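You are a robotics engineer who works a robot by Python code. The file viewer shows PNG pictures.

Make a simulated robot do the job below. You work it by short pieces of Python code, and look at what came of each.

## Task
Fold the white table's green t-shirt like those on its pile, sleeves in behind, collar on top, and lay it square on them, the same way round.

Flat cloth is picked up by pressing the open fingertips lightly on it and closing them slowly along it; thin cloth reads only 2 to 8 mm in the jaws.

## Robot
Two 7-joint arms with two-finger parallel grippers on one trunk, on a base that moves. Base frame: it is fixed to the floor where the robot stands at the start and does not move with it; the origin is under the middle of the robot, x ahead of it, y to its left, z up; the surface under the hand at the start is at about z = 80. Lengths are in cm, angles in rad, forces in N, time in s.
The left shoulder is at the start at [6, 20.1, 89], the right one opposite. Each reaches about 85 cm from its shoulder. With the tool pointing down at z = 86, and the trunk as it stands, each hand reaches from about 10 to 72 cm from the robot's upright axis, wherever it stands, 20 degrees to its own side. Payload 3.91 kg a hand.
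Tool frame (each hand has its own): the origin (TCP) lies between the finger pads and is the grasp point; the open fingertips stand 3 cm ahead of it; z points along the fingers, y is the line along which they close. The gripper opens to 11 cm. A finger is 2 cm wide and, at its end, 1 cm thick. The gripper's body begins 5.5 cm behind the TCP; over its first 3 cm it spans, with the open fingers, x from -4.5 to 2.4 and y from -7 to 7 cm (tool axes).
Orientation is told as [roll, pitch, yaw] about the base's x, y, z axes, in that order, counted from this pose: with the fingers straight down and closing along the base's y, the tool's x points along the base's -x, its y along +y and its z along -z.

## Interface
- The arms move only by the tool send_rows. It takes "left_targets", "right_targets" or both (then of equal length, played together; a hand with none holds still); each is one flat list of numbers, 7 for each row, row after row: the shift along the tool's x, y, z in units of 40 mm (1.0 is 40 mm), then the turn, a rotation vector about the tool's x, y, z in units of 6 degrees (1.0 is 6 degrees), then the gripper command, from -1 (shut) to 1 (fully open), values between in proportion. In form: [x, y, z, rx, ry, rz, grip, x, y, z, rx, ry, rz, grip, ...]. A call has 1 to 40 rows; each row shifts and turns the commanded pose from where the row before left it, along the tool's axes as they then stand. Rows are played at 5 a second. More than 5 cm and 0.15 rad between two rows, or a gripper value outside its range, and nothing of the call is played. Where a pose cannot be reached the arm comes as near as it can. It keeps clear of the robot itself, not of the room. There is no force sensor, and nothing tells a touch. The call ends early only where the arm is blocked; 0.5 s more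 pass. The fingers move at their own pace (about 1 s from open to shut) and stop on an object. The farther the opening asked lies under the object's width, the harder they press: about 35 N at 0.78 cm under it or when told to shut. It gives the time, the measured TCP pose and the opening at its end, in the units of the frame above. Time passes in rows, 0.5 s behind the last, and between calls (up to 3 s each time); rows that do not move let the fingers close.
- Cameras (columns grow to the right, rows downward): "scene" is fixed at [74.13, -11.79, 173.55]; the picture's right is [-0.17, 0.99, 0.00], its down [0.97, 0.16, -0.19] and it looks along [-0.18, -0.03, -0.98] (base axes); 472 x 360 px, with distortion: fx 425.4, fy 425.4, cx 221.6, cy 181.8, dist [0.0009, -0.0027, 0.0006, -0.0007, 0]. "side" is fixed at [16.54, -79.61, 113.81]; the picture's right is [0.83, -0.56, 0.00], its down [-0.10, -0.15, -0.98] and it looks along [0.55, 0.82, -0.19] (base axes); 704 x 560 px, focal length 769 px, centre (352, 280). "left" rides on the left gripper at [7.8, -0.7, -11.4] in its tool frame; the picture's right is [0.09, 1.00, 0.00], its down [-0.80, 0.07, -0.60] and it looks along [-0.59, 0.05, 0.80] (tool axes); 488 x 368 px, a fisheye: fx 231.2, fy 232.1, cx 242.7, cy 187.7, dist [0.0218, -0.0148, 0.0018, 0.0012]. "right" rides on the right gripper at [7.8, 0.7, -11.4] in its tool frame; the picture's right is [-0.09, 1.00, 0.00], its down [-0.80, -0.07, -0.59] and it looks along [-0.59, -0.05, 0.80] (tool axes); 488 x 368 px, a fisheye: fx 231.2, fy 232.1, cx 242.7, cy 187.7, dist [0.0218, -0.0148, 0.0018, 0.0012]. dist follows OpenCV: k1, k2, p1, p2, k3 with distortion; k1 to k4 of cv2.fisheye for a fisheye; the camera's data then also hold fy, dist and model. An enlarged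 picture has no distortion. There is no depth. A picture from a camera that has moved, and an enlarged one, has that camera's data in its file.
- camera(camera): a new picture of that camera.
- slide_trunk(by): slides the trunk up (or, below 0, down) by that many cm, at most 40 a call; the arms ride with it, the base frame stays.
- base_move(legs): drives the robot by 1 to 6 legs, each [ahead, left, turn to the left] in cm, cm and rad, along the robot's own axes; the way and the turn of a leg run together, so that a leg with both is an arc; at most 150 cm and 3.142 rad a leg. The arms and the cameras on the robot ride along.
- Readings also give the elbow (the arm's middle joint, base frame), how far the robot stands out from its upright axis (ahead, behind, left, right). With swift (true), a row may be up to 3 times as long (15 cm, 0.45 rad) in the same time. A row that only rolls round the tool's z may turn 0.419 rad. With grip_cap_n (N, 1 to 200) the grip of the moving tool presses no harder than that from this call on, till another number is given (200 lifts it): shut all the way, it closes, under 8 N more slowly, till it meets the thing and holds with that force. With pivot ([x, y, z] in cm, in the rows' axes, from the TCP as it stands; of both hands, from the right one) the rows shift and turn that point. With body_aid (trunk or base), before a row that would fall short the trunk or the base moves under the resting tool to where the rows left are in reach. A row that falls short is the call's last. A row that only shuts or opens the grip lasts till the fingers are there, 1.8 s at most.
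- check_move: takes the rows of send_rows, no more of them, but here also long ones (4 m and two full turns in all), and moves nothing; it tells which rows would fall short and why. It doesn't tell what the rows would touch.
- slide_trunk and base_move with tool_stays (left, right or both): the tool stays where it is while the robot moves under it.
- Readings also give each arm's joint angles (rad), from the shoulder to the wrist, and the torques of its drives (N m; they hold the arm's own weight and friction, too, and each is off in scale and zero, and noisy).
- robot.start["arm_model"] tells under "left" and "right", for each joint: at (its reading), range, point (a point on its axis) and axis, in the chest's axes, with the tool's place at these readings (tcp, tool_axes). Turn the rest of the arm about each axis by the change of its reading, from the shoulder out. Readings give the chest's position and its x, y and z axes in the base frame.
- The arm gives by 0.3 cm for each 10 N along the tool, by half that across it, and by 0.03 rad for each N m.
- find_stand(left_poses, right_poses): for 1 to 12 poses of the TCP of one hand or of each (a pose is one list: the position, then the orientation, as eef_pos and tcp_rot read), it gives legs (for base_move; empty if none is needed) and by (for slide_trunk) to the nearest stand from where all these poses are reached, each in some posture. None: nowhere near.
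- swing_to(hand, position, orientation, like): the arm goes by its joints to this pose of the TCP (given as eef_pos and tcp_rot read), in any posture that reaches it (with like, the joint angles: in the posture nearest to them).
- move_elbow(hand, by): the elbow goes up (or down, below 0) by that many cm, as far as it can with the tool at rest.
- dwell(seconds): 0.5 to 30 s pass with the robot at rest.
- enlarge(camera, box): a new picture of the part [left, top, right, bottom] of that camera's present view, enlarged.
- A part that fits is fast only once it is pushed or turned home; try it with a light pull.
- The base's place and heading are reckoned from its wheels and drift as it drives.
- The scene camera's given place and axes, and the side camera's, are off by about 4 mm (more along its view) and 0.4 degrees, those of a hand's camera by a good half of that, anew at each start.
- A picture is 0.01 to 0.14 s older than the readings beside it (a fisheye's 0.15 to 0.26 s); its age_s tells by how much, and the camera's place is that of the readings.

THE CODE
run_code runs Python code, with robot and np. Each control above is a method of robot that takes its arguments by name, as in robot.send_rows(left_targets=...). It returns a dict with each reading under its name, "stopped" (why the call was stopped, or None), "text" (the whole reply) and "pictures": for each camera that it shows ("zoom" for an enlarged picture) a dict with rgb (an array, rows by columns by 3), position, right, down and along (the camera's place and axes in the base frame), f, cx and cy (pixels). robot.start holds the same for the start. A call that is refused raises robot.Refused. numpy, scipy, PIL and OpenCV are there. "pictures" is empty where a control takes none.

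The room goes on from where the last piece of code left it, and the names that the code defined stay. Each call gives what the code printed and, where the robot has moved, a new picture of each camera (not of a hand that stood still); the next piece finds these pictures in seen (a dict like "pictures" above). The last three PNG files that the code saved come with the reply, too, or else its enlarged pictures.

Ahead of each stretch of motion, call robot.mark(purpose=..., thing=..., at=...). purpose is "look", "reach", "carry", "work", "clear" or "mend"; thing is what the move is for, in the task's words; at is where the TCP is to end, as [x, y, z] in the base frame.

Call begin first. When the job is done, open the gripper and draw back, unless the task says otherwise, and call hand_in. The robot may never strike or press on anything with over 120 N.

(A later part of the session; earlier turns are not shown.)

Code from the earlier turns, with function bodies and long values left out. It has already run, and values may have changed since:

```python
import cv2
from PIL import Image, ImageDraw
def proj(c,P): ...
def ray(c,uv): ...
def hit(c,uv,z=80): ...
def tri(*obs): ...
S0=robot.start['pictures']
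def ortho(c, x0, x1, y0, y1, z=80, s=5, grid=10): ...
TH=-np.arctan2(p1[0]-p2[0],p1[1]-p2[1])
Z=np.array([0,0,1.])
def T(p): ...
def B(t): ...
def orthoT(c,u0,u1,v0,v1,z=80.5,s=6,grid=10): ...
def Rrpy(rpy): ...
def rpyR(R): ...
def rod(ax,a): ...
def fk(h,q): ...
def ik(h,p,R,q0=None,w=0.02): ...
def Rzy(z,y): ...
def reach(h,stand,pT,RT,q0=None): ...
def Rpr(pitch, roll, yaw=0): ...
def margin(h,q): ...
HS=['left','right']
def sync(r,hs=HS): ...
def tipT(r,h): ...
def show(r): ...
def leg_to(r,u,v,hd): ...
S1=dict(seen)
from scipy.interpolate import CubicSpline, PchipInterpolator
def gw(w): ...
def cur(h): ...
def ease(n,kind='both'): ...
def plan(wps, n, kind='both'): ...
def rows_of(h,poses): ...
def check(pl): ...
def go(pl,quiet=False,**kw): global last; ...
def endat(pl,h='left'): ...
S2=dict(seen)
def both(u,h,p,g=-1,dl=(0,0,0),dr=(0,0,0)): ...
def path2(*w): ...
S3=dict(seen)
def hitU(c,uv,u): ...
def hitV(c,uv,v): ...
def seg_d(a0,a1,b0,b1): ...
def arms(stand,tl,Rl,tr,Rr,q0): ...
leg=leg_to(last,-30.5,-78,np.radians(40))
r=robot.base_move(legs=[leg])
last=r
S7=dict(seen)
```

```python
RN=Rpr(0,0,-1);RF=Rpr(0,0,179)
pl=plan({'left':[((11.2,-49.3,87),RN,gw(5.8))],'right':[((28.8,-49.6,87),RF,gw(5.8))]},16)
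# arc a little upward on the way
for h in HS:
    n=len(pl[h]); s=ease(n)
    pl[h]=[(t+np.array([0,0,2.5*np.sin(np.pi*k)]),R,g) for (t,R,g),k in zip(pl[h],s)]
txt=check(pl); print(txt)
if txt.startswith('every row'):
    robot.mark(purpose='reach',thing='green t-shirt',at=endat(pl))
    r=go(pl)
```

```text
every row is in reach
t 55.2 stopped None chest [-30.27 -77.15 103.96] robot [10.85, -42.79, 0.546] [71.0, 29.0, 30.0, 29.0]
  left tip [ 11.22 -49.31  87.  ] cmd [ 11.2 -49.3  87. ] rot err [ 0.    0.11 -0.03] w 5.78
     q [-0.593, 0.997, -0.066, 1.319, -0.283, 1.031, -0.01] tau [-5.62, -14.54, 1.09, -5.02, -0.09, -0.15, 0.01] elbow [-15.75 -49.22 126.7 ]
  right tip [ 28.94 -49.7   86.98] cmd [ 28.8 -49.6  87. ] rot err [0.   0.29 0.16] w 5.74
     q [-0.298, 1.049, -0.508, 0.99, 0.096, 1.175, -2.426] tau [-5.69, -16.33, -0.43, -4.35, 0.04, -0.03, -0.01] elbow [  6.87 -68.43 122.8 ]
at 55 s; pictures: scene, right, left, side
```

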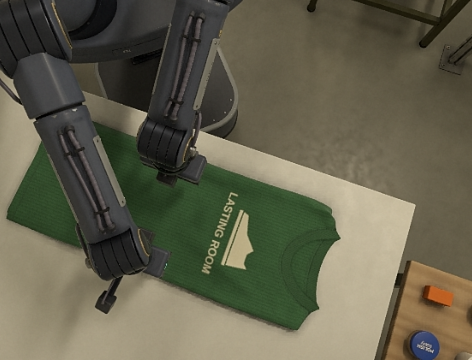

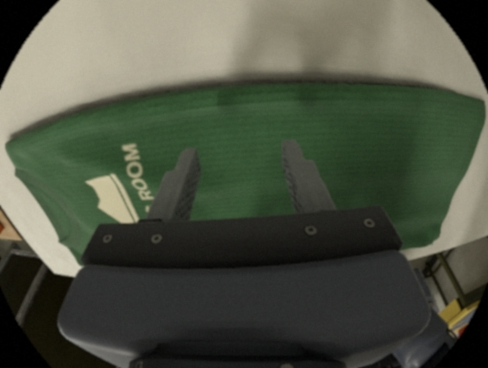

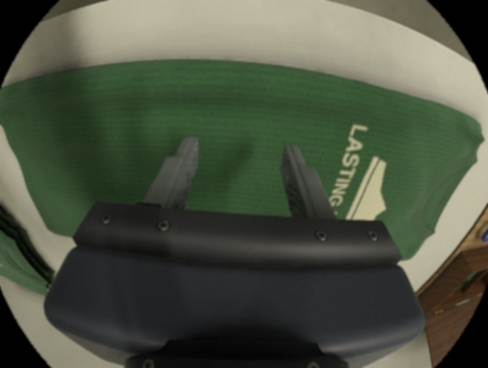

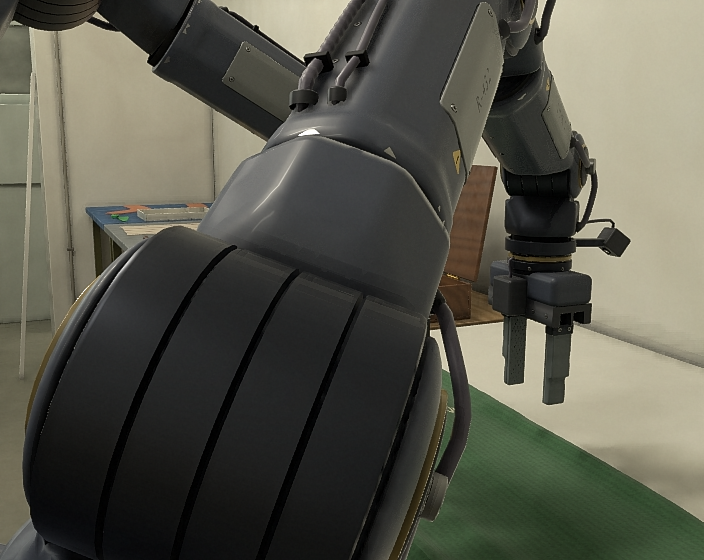

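```python
S8=dict(seen)
def marked(c,z,pts,u0=-5,u1=45,v0=-90,v1=-10,s=12):
    im=orthoT(c,u0,u1,v0,v1,z=z,s=s,grid=5); d=ImageDraw.Draw(im)
    for u,v in pts:
        x,y=(v1-v)*s,(u1-u)*s; d.ellipse([x-3,y-3,x+3,y+3],outline=(0,255,255))
    return im
pts=[(11.2,-49.3),(28.8,-49.6)]
marked(S8['left'],81.0,pts).save('a.png'); marked(S8['right'],81.0,pts).save('b.png')
z=robot.enlarge(camera='left', box=[150,40,380,200])['pictures']['zoom']; Image.fromarray(z['rgb']).save('c.png')
```

```text
at 55 s; pictures: a.png, b.png, c.png
```

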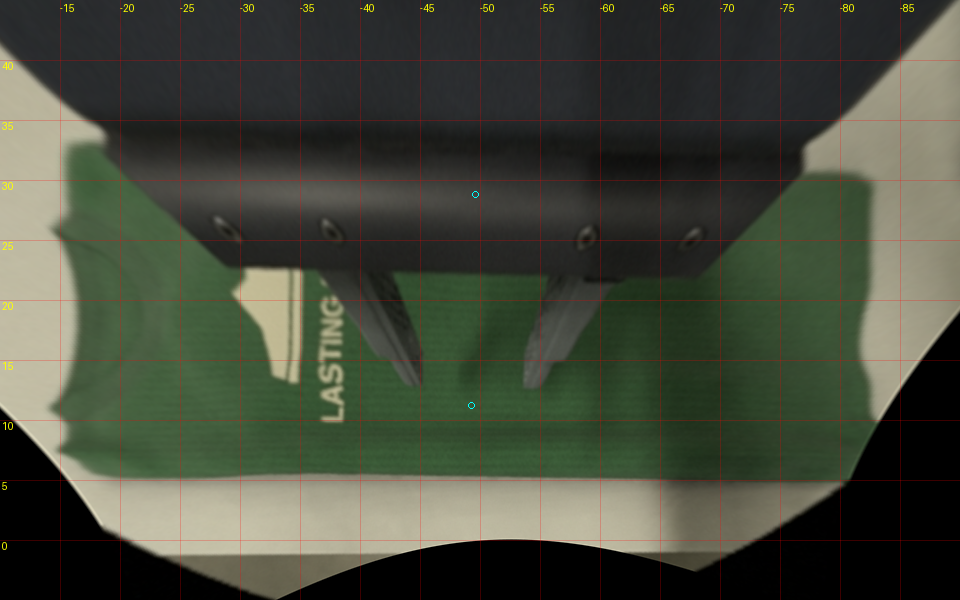

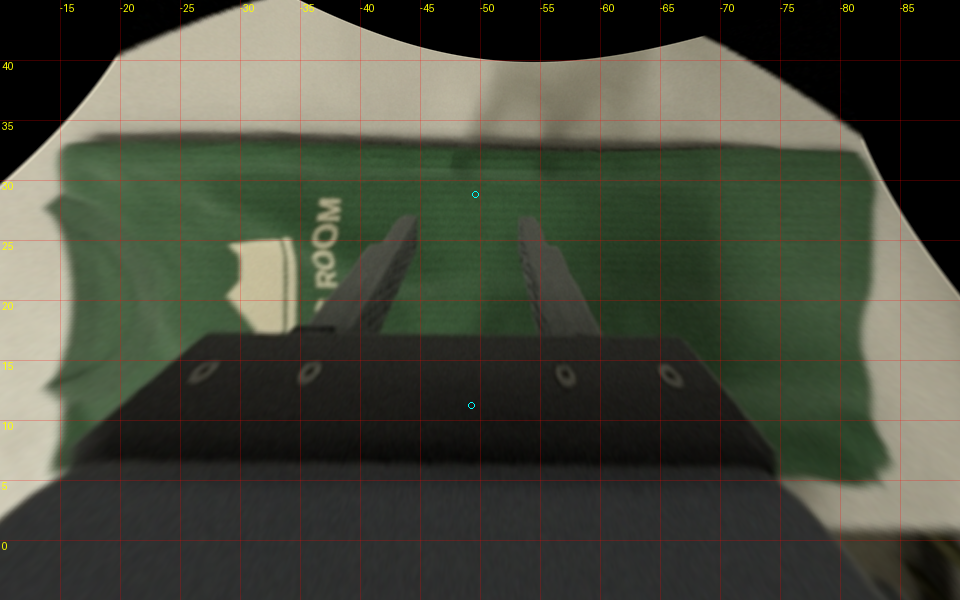

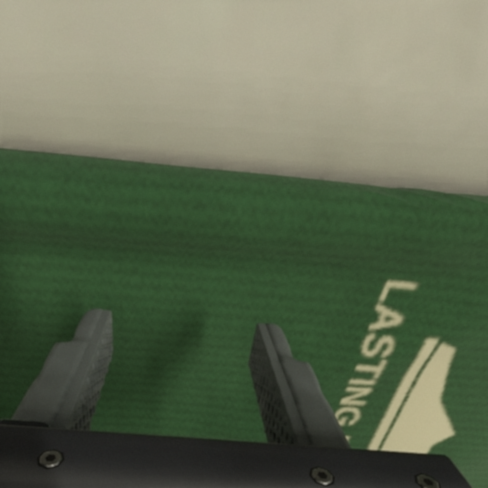

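```python
QL=np.array([11.0,-49.2]);QR=np.array([27.9,-49.3]);W=6.2
pl=plan({'left':[((*QL,80.5),RN,gw(W))],'right':[((*QR,80.5),RF,gw(W))]},8)
robot.mark(purpose='reach',thing='green t-shirt',at=endat(pl))
r=go(pl)
```

```text
t 57.2 stopped None chest [-30.28 -77.16 104.04] robot [10.85, -42.8, 0.546] [70.0, 29.0, 30.0, 29.0]
  left tip [ 11.04 -49.22  80.51] cmd [ 11.  -49.2  80.5] rot err [ 0.01  0.29 -0.15] w 6.19
     q [-0.564, 1.107, -0.08, 1.346, -0.298, 0.894, -0.002] tau [-6.29, -14.43, 1.26, -4.55, -0.03, -0.04, 0.03] elbow [-13.37 -48.9  123.8 ]
  right tip [ 28.02 -49.38  80.56] cmd [ 27.9 -49.3  80.5] rot err [ 0.17 -0.12  0.16] w 6.12
     q [-0.286, 1.14, -0.51, 1.051, 0.129, 1.023, -2.428] tau [-5.69, -16.18, -0.35, -3.53, 0.11, -0.09, -0.08] elbow [  7.3  -66.83 120.3 ]
at 57 s; pictures: scene, right, left, side
```

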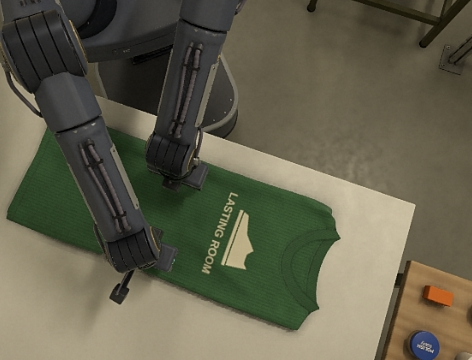

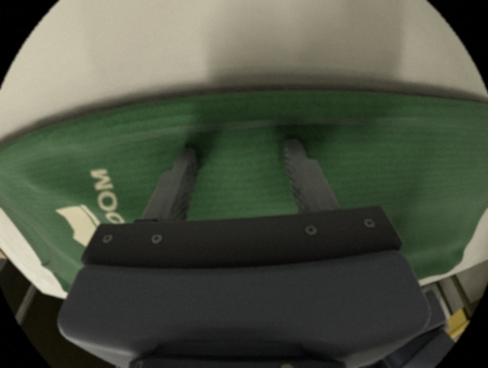

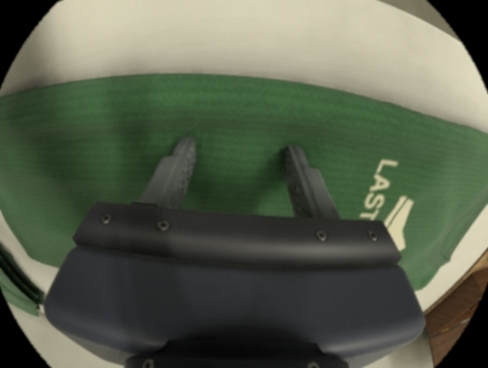

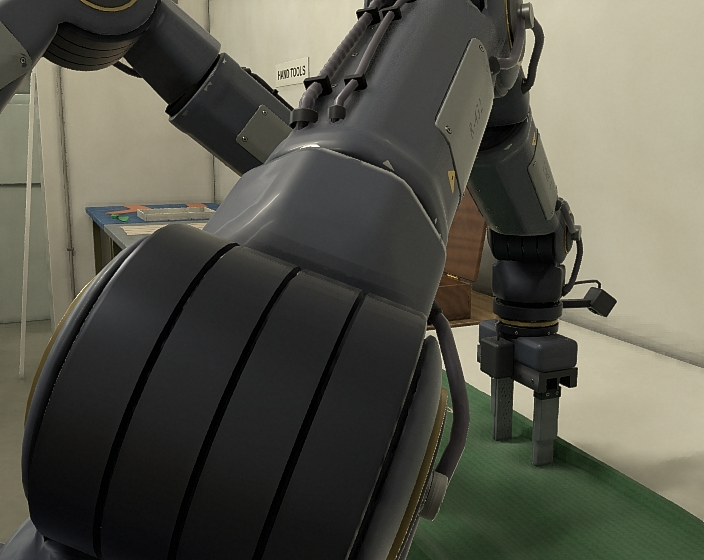

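```python
pl=plan({'left':[((*QL,80.1),RN,gw(W))],'right':[((*QR,80.15),RF,gw(W))]},2)
robot.mark(purpose='work',thing='green t-shirt',at=endat(pl))
for h,P in pl.items():
    t,R,g=P[-1]
    P+= [(t,R,gw(w)) for w in np.linspace(W,0,17)[1:]]+[(t,R,-1.)]*2
r=go(pl)
zr=robot.enlarge(camera='right', box=[160,70,320,210])['pictures']['zoom']
zl=robot.enlarge(camera='left', box=[160,60,320,200])['pictures']['zoom']
zs=robot.enlarge(camera='side', box=[440,390,620,520])['pictures']['zoom']
```

```text
t 64.2 stopped None chest [-30.35 -77.21 104.04] robot [10.85, -42.8, 0.546] [70.0, 29.0, 30.0, 29.0]
  left tip [ 11.1  -49.14  80.38] cmd [ 11.  -49.2  80.1] rot err [ 0.17 -0.17  0.25] w 0.62
     q [-0.564, 1.108, -0.084, 1.349, -0.3, 0.88, 0.005] tau [-5.26, -11.95, 1.1, -3.13, 0.09, 0.05, -0.01] elbow [-13.26 -48.98 123.8 ]
  right tip [ 28.02 -49.37  80.47] cmd [ 27.9  -49.3   80.15] rot err [ 0.11 -0.12  0.16] w 0.65
     q [-0.283, 1.143, -0.506, 1.045, 0.124, 1.026, -2.424] tau [-4.86, -13.15, -0.2, -3.02, 0.14, -0.33, 0.01] elbow [  7.38 -66.71 120.2 ]
at 64 s; pictures: scene, right, left, side, 082_zoom.png, 083_zoom.png, 084_zoom.png
```

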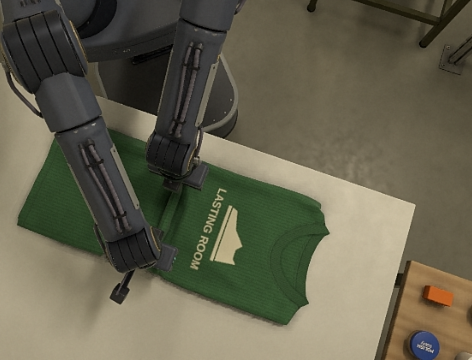

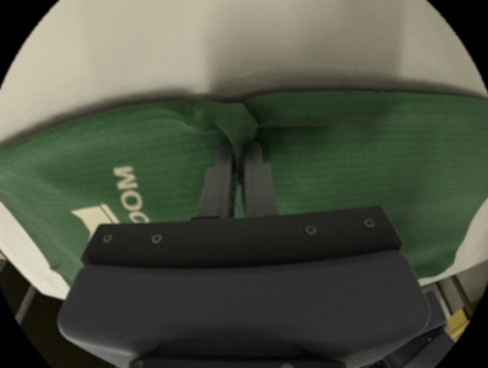

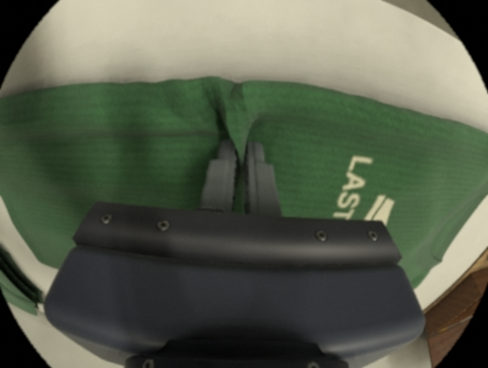

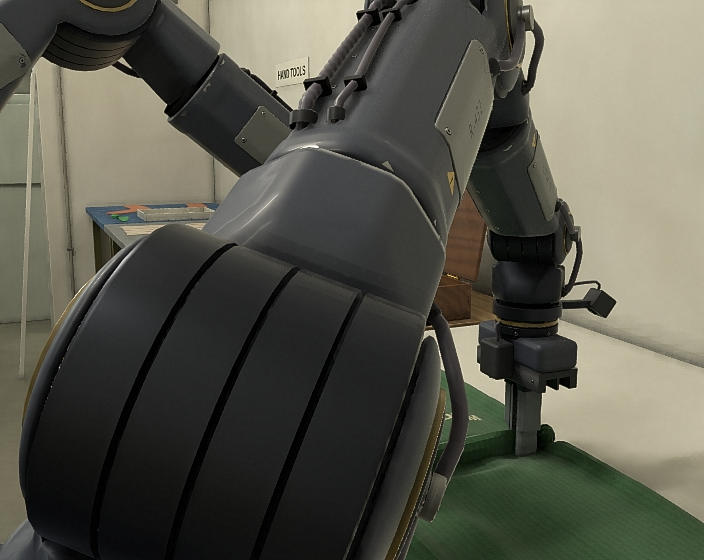

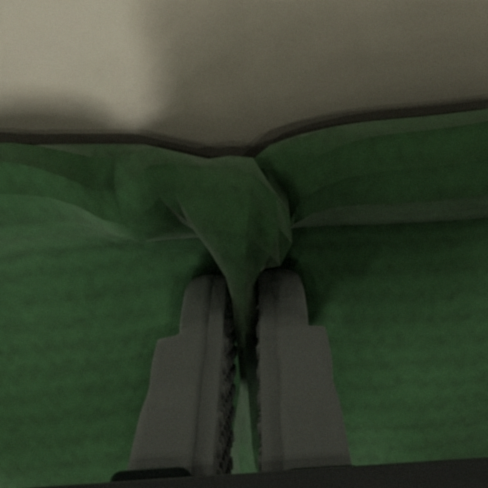

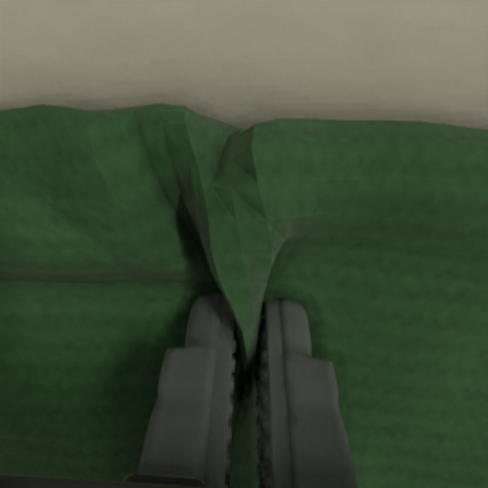

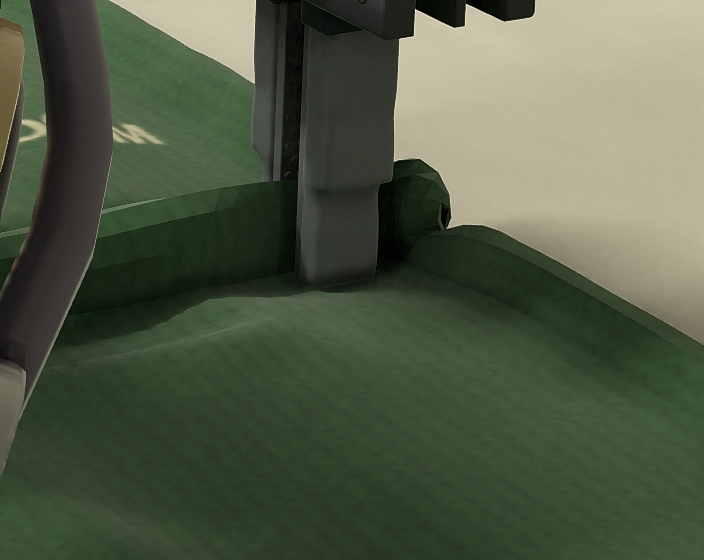

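```python
robot.mark(purpose='work',thing='green t-shirt',at=[round(float(x),1) for x in B([11,-49.2,92])])
r=robot.slide_trunk(by=9); sync(r); show(r); last=r
zr=robot.enlarge(camera='right', box=[130,50,350,220])['pictures']['zoom']
zl=robot.enlarge(camera='left', box=[130,50,350,220])['pictures']['zoom']
```

```text
t 65.9 stopped None chest [-30.22 -77.12 113.04] robot [10.85, -42.79, 0.546] [70.0, 29.0, 30.0, 29.0]
  left tip [ 11.12 -49.16  88.99] cmd [ 11.12 -49.16  88.99] rot err [-0. -0.  0.] w 0.6
     q [-0.569, 1.115, -0.093, 1.351, -0.29, 0.873, 0.0] tau [-6.19, -15.22, 1.03, -4.43, -0.03, 0.07, -0.07] elbow [-13.12 -49.16 132.6 ]
  right tip [ 27.97 -49.38  89.01] cmd [ 27.97 -49.38  89.01] rot err [ 0.  0. -0.] w 0.62
     q [-0.284, 1.147, -0.51, 1.054, 0.129, 1.014, -2.428] tau [-6.28, -17.29, -0.77, -4.03, -0.01, -0.1, 0.0] elbow [  7.37 -66.62 129.1 ]
at 66 s; pictures: scene, right, left, side, 087_zoom.png, 088_zoom.png
```

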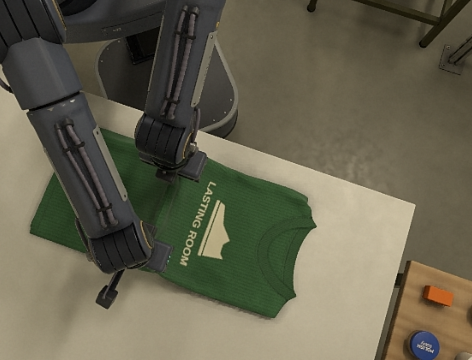

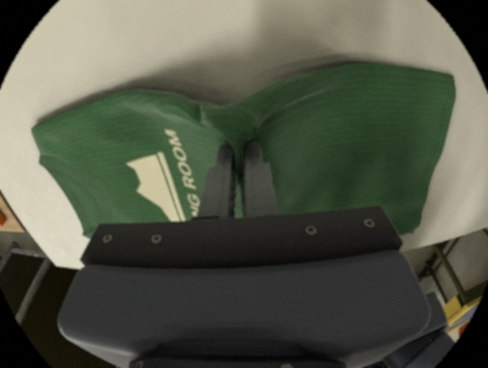

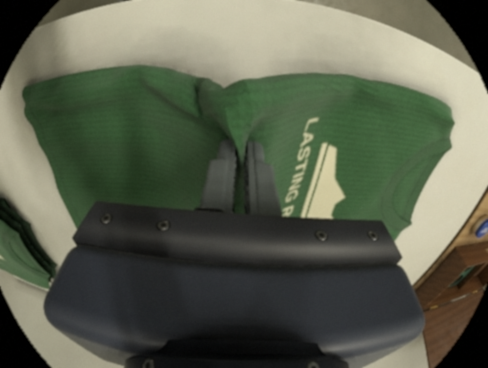

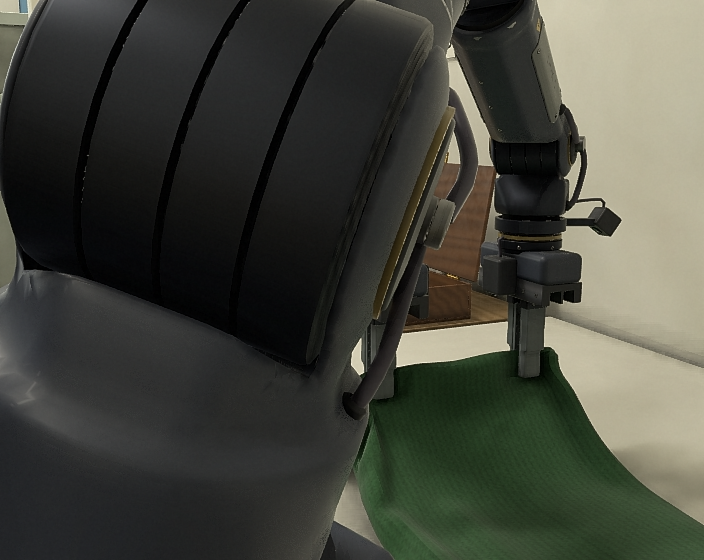

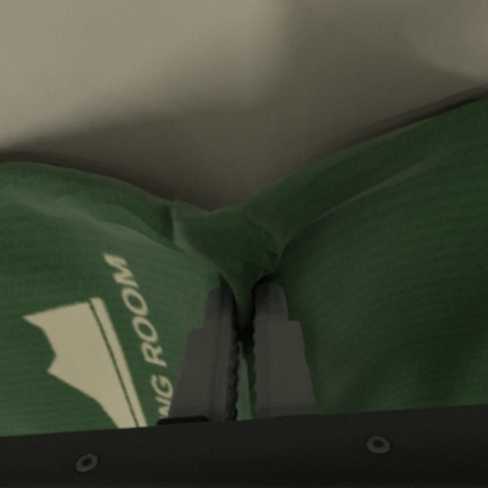

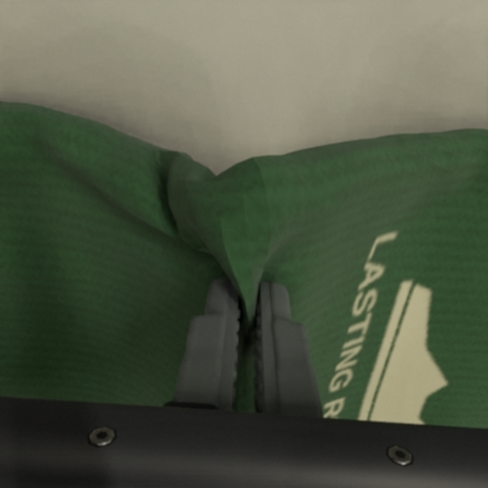

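```python
def pair(c,h,roll,yaw=0,g=-1,half=8.55):
    Rz=rod(Z,np.radians(yaw)); d=Rz@np.array([half,0,0]); c3=np.array([c[0],c[1],80+h])
    return {'left':(c3-d,Rz@Rpr(0,roll,0),g),'right':(c3+d,Rz@Rpr(0,roll,180),g)}
C=(19.5,-49.27)
pl=plan(path2(pair(C,24,10,-0.5),pair(C,41,28,-0.5)),16)
txt=check(pl); print(txt)
if txt.startswith('every row'):
    robot.mark(purpose='work',thing='green t-shirt',at=endat(pl))
    r=go(pl)
    zr=robot.enlarge(camera='right', box=[130,30,350,220])['pictures']['zoom']
    zl=robot.enlarge(camera='left', box=[130,30,350,220])['pictures']['zoom']
```

```text
every row is in reach
t 70.7 stopped None chest [-30.27 -77.2  113.03] robot [10.85, -42.79, 0.546] [66.0, 29.0, 30.0, 31.0]
  left tip [ 10.87 -49.13 121.11] cmd [ 10.95 -49.2  121.  ] rot err [-0.09  0.23 -0.42] w 0.6
     q [-0.974, 0.843, -0.244, 0.972, -0.55, 1.62, 0.044] tau [-4.45, -12.81, -0.58, -6.36, -0.8, 0.01, -0.02] elbow [-20.64 -57.88 141.3 ]
  right tip [ 27.98 -49.24 121.08] cmd [ 28.05 -49.34 121.  ] rot err [ 0.08  0.29 -0.05] w 0.62
     q [-0.311, 0.586, -0.401, 0.995, 0.258, 1.281, -2.501] tau [-4.75, -12.35, 0.47, -5.11, 0.34, -0.38, 0.01] elbow [  3.43 -80.19 141.5 ]
at 71 s; pictures: scene, right, left, side, 092_zoom.png, 093_zoom.png
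```

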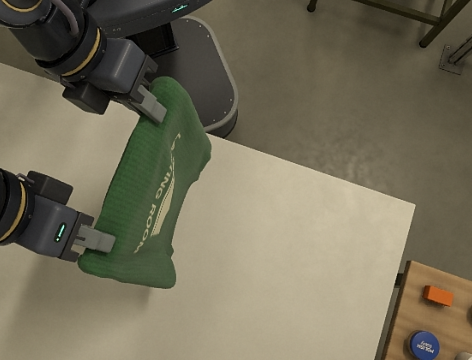

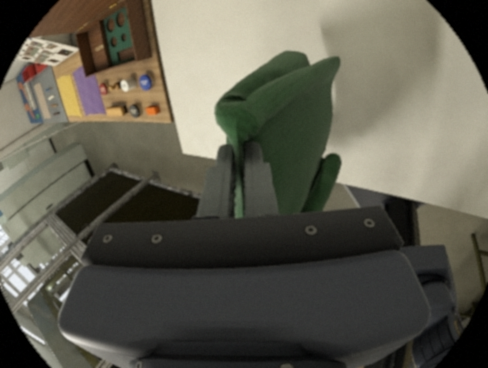

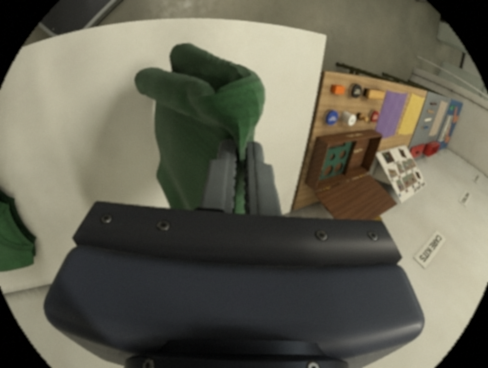

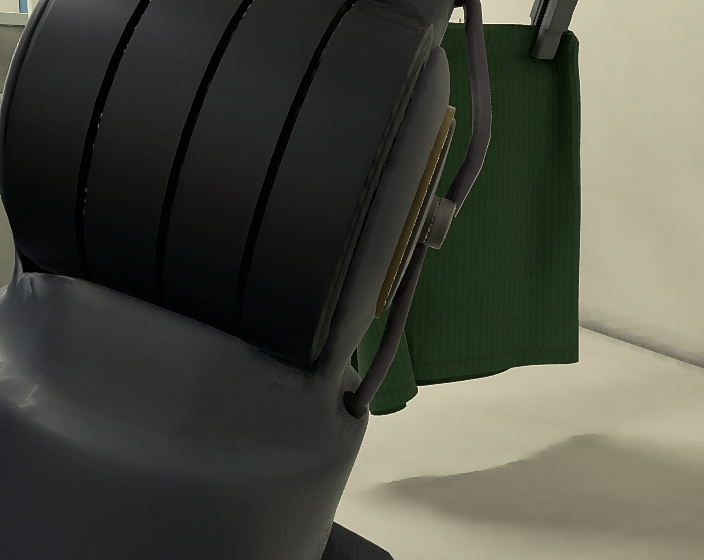

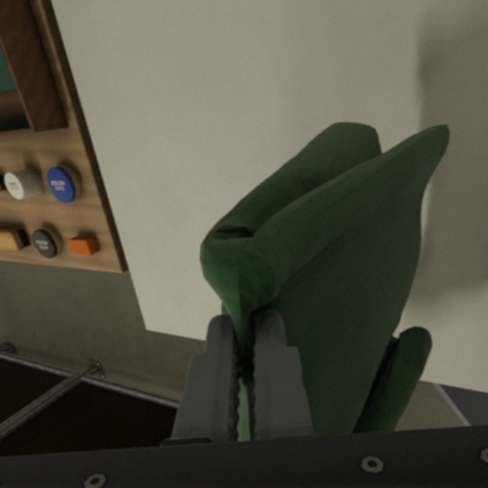

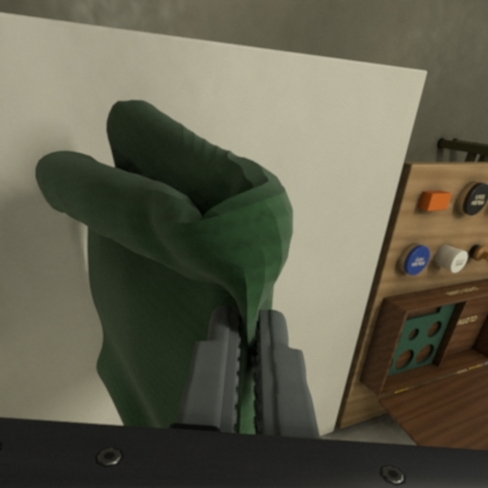

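```python
S9=dict(seen)
a=robot.enlarge(camera='scene', box=[50,60,260,310])['pictures']['zoom']
b=robot.enlarge(camera='side', box=[330,250,610,440])['pictures']['zoom']
print('far hem corner',[(T(p),e) for p,e in [tri((S9['side'],(578,361)),(S9['right'],(338,57)))]])
print('near hem corner',[(T(p),e) for p,e in [tri((S9['side'],(385,412)),(S9['right'],(334,154)),(S9['left'],(137,76)))]])
print('far shoulder',[(T(p),e) for p,e in [tri((S9['scene'],(170,287)),(S9['right'],(293,52)))]])
print('near shoulder',[(T(p),e) for p,e in [tri((S9['scene'],(210,152)),(S9['left'],(180,45)))]])
```

```text
far hem corner [(array([ 32.83, -52.48,  90.98]), [array([-6.8, -1.5]), array([ 2.8, -2.6])])]
near hem corner [(array([ 10.93, -52.91,  88.19]), [array([-3.2,  6.2]), array([3. , 4.3]), array([5. , 5.2])])]
far shoulder [(array([ 33.31, -43.97,  91.82]), [array([-0.1, -2.4]), array([-1. , -2.2])])]
near shoulder [(array([  5.18, -45.67,  87.36]), [array([ 2.5, -1.7]), array([-2.1,  2.6])])]
at 72 s; pictures: 095_zoom.png, 096_zoom.png
```

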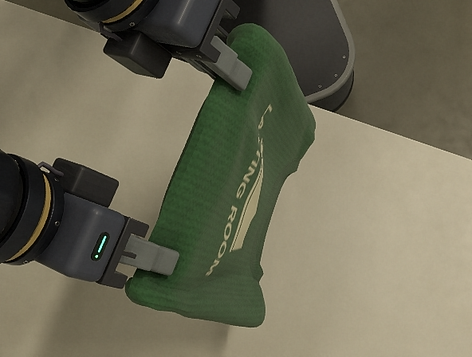

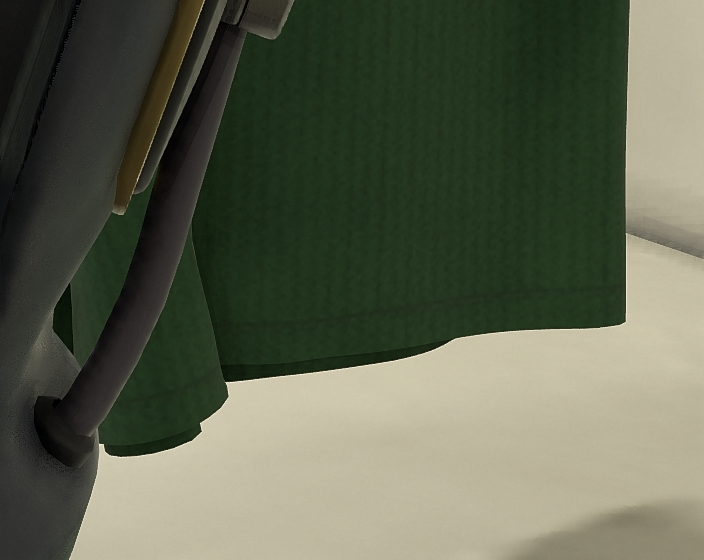

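```python
orthoT(zl,-5,45,-70,-30,z=89,s=14,grid=5).save('a.png')
orthoT(zr,-5,45,-70,-30,z=90,s=14,grid=5).save('b.png')
orthoT(a,-5,45,-70,-30,z=89,s=14,grid=5).save('c.png')
print(T(zl['position']),T(zr['position']),T(a['position']))
```

```text
[  3.03 -56.37 133.45] [ 35.7  -56.62 133.46] [ 26.27 -36.22 173.55]
at 72 s; pictures: a.png, b.png, c.png
```

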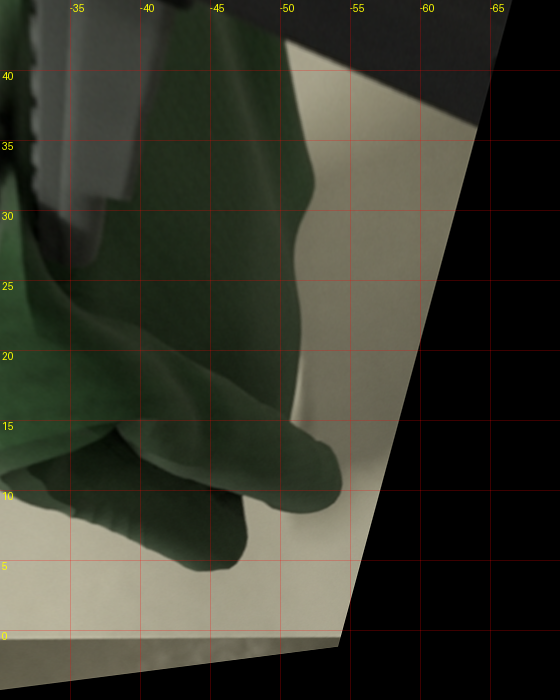

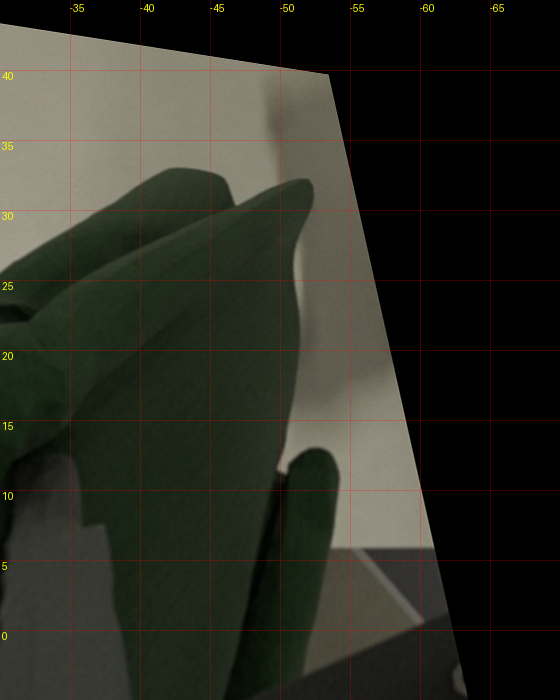

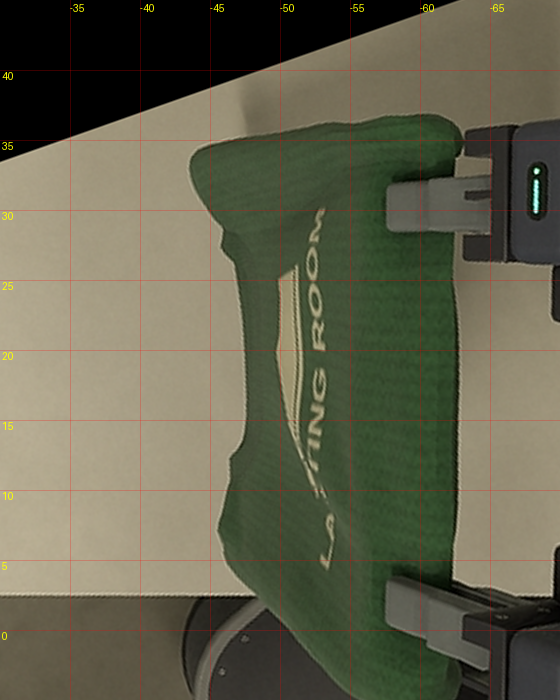

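```python
def pair2(c,h,rl,rr,yaw,pl_=0,pr_=0,g=-1,half=8.55):
    Rz=rod(Z,np.radians(yaw)); d=Rz@np.array([half,0,0]); c3=np.array([c[0],c[1],80+h])
    return {'left':(c3-d,Rz@Rpr(pl_,rl,0),g),'right':(c3+d,Rz@Rpr(pr_,rr,180),g)}
hd=np.degrees(0.546-TH); print(hd)
w=pair2((20.5,-48),43,28,45,hd-90,pl_=-15)
q0={h:np.array(last[h+'_joint angles']) for h in HS}
arms((-30.27,-77.2,np.radians(hd),113),w['left'][0],w['left'][1],w['right'][0],w['right'][1],q0)
pl=plan(path2(pair2((20,-48.6),42,28,37,(hd-90)/2,pl_=-4),w),18)
txt=check(pl); print(txt)
```

```text
41.13691086814853
  d 12.9
   L err 0.0 m 0.55 elbow [-20.25 -53.52 140.66] q [-0.8   0.83 -0.13  0.9  -0.68  1.46 -0.79]
   R err 0.0 m 0.99 elbow [ -6.11 -88.62 146.21] q [-0.98  0.26 -0.87  1.66 -0.34  0.59 -1.3 ]
every row is in reach
at 72 s; pictures: scene, side
```

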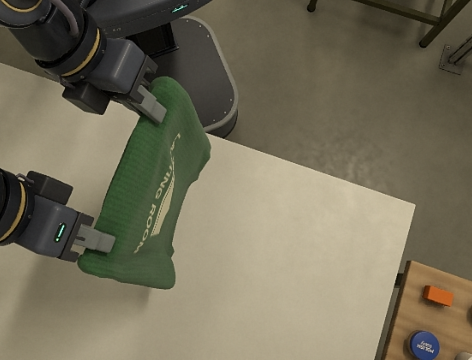

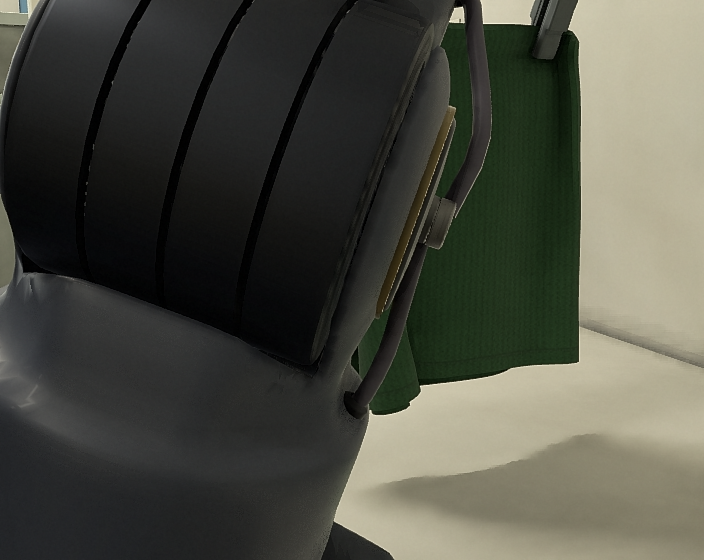

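```python
def pplan(params,n,kind='both',g=-1):
    P=np.array(params,float)  # cu,cv,h,rl,rr,yaw,pl,pr,half
    seg=np.maximum(np.linalg.norm(np.diff(P[:,:3],axis=0),axis=1),0.3*np.abs(np.diff(P[:,3:8],axis=0)).max(1))+1e-3
    k=np.r_[0,np.cumsum(seg)]/seg.sum(); X=PchipInterpolator(k,P)(np.clip(ease(n,kind),0,1))
    return path2(*[pair2(x[:2],x[2],x[3],x[4],x[5],x[6],x[7],g,x[8]) for x in X])
PP=[19.5,-49.27,41,28,28,-0.5,0,0,8.55]
PN=[20.5,-48,43,28,45,hd-90,-15,0,8.55]
pl=pplan([PP,PN],18)
txt=check(pl); print(txt)
if txt.startswith('every row'):
    robot.mark(purpose='carry',thing='green t-shirt',at=endat(pl))
    r=go(pl); PP=PN
    zr=robot.enlarge(camera='right', box=[170,30,390,220])['pictures']['zoom']
    zl=robot.enlarge(camera='left', box=[110,30,330,220])['pictures']['zoom']
```

```text
every row is in reach
t 76.3 stopped None chest [-30.29 -77.23 113.04] robot [10.85, -42.79, 0.546] [59.0, 29.0, 30.0, 30.0]
  left tip [ 14.79 -41.5  123.08] cmd [ 14.88 -41.56 123.  ] rot err [-0.23  0.09 -0.42] w 0.6
     q [-0.799, 0.812, -0.131, 0.916, -0.684, 1.454, -0.792] tau [-5.33, -12.86, 0.36, -6.6, -0.88, -0.21, -0.08] elbow [-20.71 -53.43 141.  ]
  right tip [ 26.06 -54.41 123.06] cmd [ 26.12 -54.44 123.  ] rot err [-0.14 -0.1  -0.39] w 0.62
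     q [-1.021, 0.267, -0.916, 1.66, -0.339, 0.59, -1.299] tau [-2.9, -4.18, 0.44, -5.4, -0.05, -0.65, 0.03] elbow [ -6.59 -88.53 146.3 ]
at 76 s; pictures: scene, right, left, side, 101_zoom.png, 102_zoom.png
```

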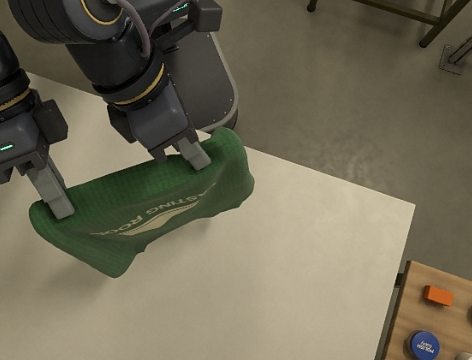

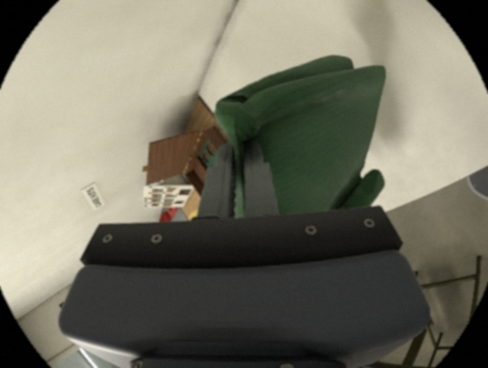

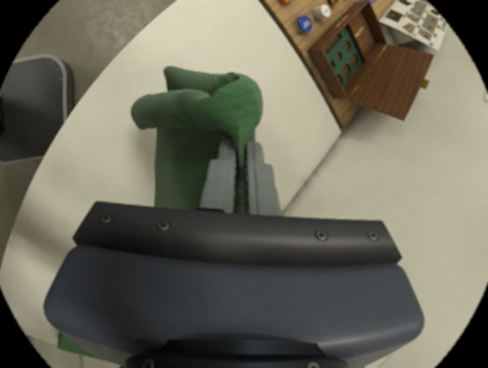

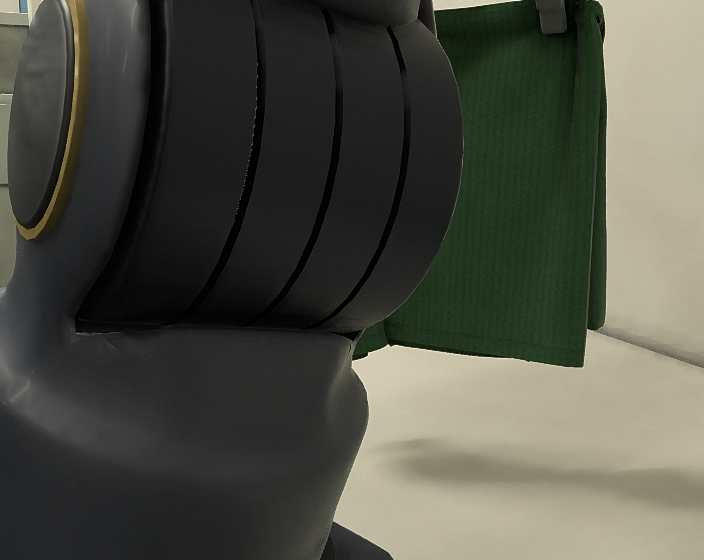

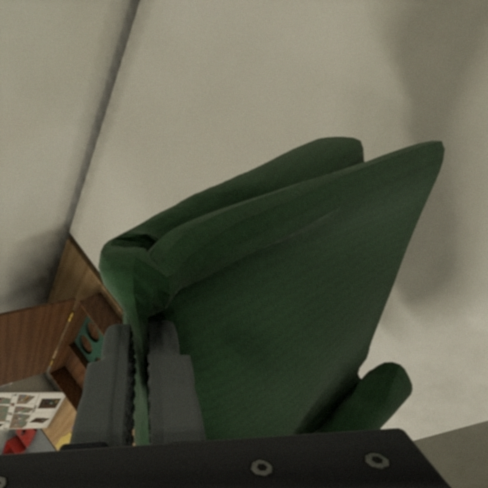

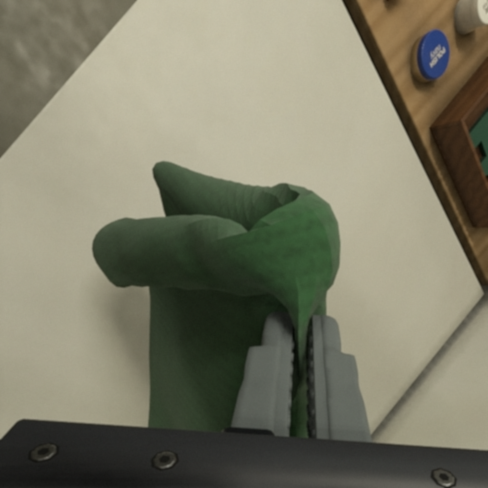

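```python
def orthoP(c,P,z,a0=-22,a1=22,b0=-14,b1=14,s=16):
    Rz=rod(Z,np.radians(P[5])); As=np.arange(a0,a1,1/s); Bs=np.arange(b1,b0,-1/s)
    Bg,Ag=np.meshgrid(Bs,As,indexing='ij')
    X=np.stack([Ag,Bg,np.zeros_like(Ag)],-1)@Rz.T+[P[0],P[1],z]
    uv=proj(c,B(X)).astype(np.float32)
    im=np.clip(cv2.remap(c['rgb'],uv[...,0],uv[...,1],cv2.INTER_CUBIC)*1.4,0,255).astype(np.uint8)
    im=Image.fromarray(im); d=ImageDraw.Draw(im,'RGBA')
    for x in range(-20,21,5): d.line([((x-a0)*s,0),((x-a0)*s,im.height)],fill=(255,0,0,70)); d.text(((x-a0)*s,2),str(x),fill=(255,255,0))
    for y in range(-10,11,5): d.line([(0,(b1-y)*s),(im.width,(b1-y)*s)],fill=(255,0,0,70)); d.text((2,(b1-y)*s),str(y),fill=(255,255,0))
    return im
orthoP(zl,PP,91.5).save('a.png'); orthoP(zr,PP,91.5).save('b.png')
a=robot.enlarge(camera='scene', box=[10,100,280,300])['pictures']['zoom']; orthoP(a,PP,91).save('c.png')
```

```text
at 77 s; pictures: a.png, b.png, c.png
```

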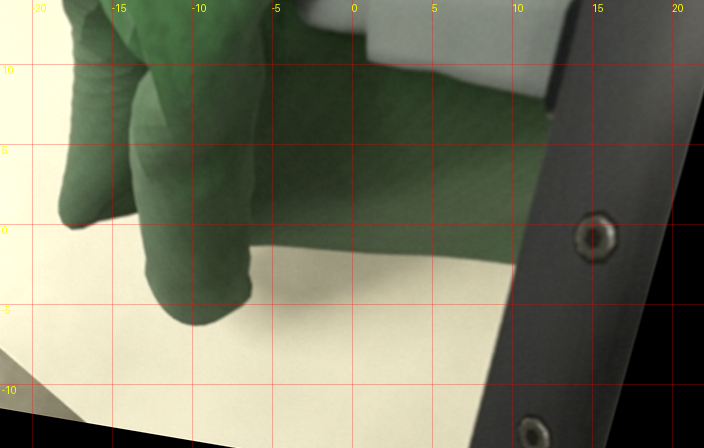

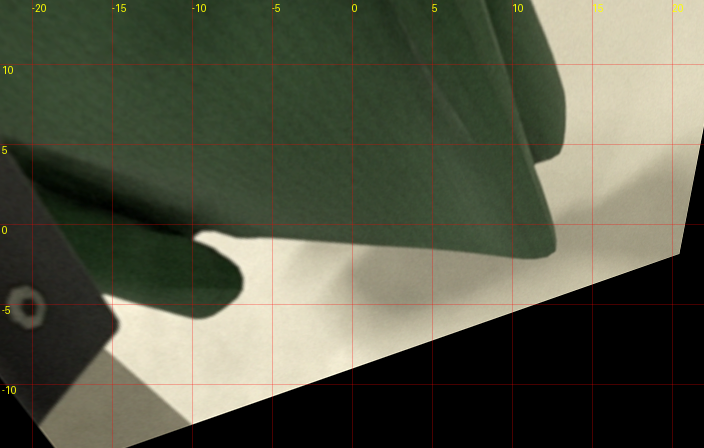

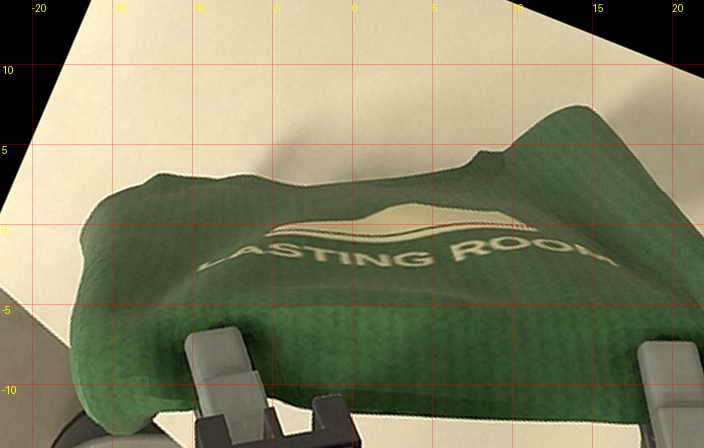

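```python
def mkleg(s0,s1):
    d=rod(Z,-s0[2])@np.array([s1[0]-s0[0],s1[1]-s0[1],0]); th=s1[2]-s0[2]
    if abs(th)<1e-6: return [float(d[0]),float(d[1]),0.]
    M=np.array([[np.sin(th),-(1-np.cos(th))],[1-np.cos(th),np.sin(th)]])/th
    a=np.linalg.solve(M,d[:2]); return [float(a[0]),float(a[1]),float(th)]
def sim(s0,leg,n=100):
    s=np.array(s0,float); out=[]
    for i in range(n):
        s[:2]+=(rod(Z,s[2]+leg[2]/n/2)@np.array([leg[0],leg[1],0])/n)[:2]; s[2]+=leg[2]/n; out.append(s.copy())
    return out
obs=np.array([(2.5,-131)]+[(u,-131) for u in range(5,70,2)])
def clear(s,a=29,b=27,rr=9):
    d=(obs-s[:2])@rod(Z,s[2])[:2,:2]; q=np.abs(d)-[a-rr,b-rr]
    return (np.linalg.norm(np.maximum(q,0),axis=1)+np.minimum(q.max(1),0)-rr).min()-1.5
s0=(-30.3,-77.2,np.radians(hd)); s2=(29,-170,np.pi/2)
for s1 in [(-40,-140,np.radians(hd)),(-42,-150,np.radians(hd)),(-40,-160,np.radians(hd)),(-45,-130,np.radians(20)),(-36,-160,np.radians(50))]:
    l1,l2=mkleg(s0,s1),mkleg(s1,s2); P1,P2=sim(s0,l1),sim(s1,l2)
    print(s1,np.array(l1),np.array(l2),'clear',round(min(map(clear,P1)),1),round(min(map(clear,P2)),1),'min v',round(min(p[1] for p in P2),1))
orthoT(S1['right'],-80,90,-250,-60,z=0,s=4,grid=20).save('a.png')
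```

```text
(-40, -140, np.float64(0.7179745387486308)) [-48.62 -40.92   0.  ] [  1.26 -77.56   0.85] clear 3.5 2.8 min v -170.0
(-42, -150, np.float64(0.7179745387486308)) [-56.7  -47.13   0.  ] [ 11.5  -75.17   0.85] clear 3.8 6.8 min v -171.0
(-40, -160, np.float64(0.7179745387486308)) [-61.78 -55.98   0.  ] [ 20.04 -69.03   0.85] clear 1.6 8.5 min v -173.3
(-45, -130, np.float64(0.3490658503988659)) [-39.73 -38.2   -0.37] [ 10.31 -88.99   1.22] clear 6.8 4.0 min v -170.5
(-36, -160, np.float64(0.8726646259971648)) [-63.18 -53.95   0.15] [ 13.1  -65.83   0.7 ] clear 0.8 8.0 min v -171.8
at 77 s; pictures: a.png
```

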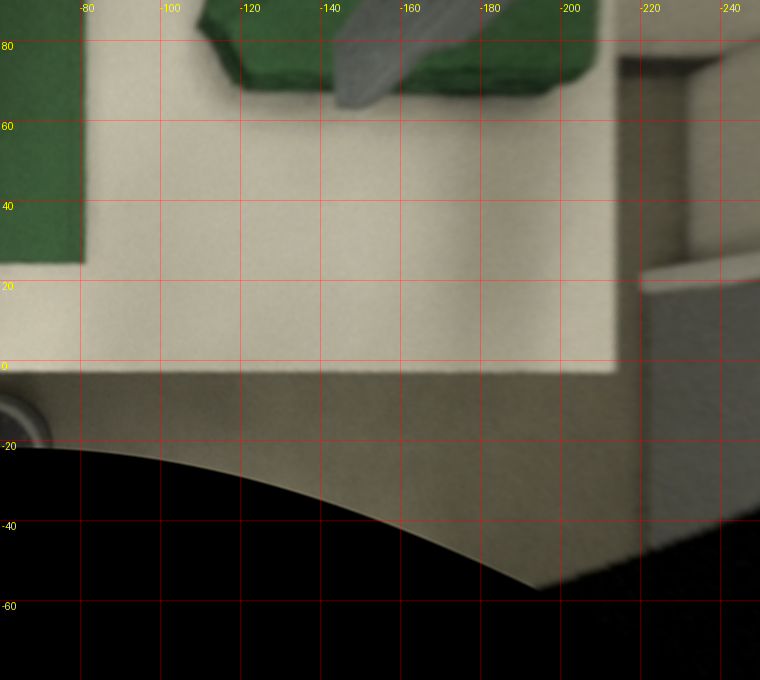

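```python
ims=[orthoT(c,-180,90,-250,60,z=0,s=1.6,grid=20) for c in [S0['right'],S0['scene'],S9['right'],S9['left'],S8['left'],S7['left'],S3['right'],seen['right'] if 'right' in seen else S9['right'],S2['right']]]
w_,h_=ims[0].size; M=Image.new('RGB',(w_*3,h_*3))
for i,im in enumerate(ims): M.paste(im,((i%3)*w_,(i//3)*h_))
M.save('a.png')
```

```text
at 77 s; pictures: a.png
```

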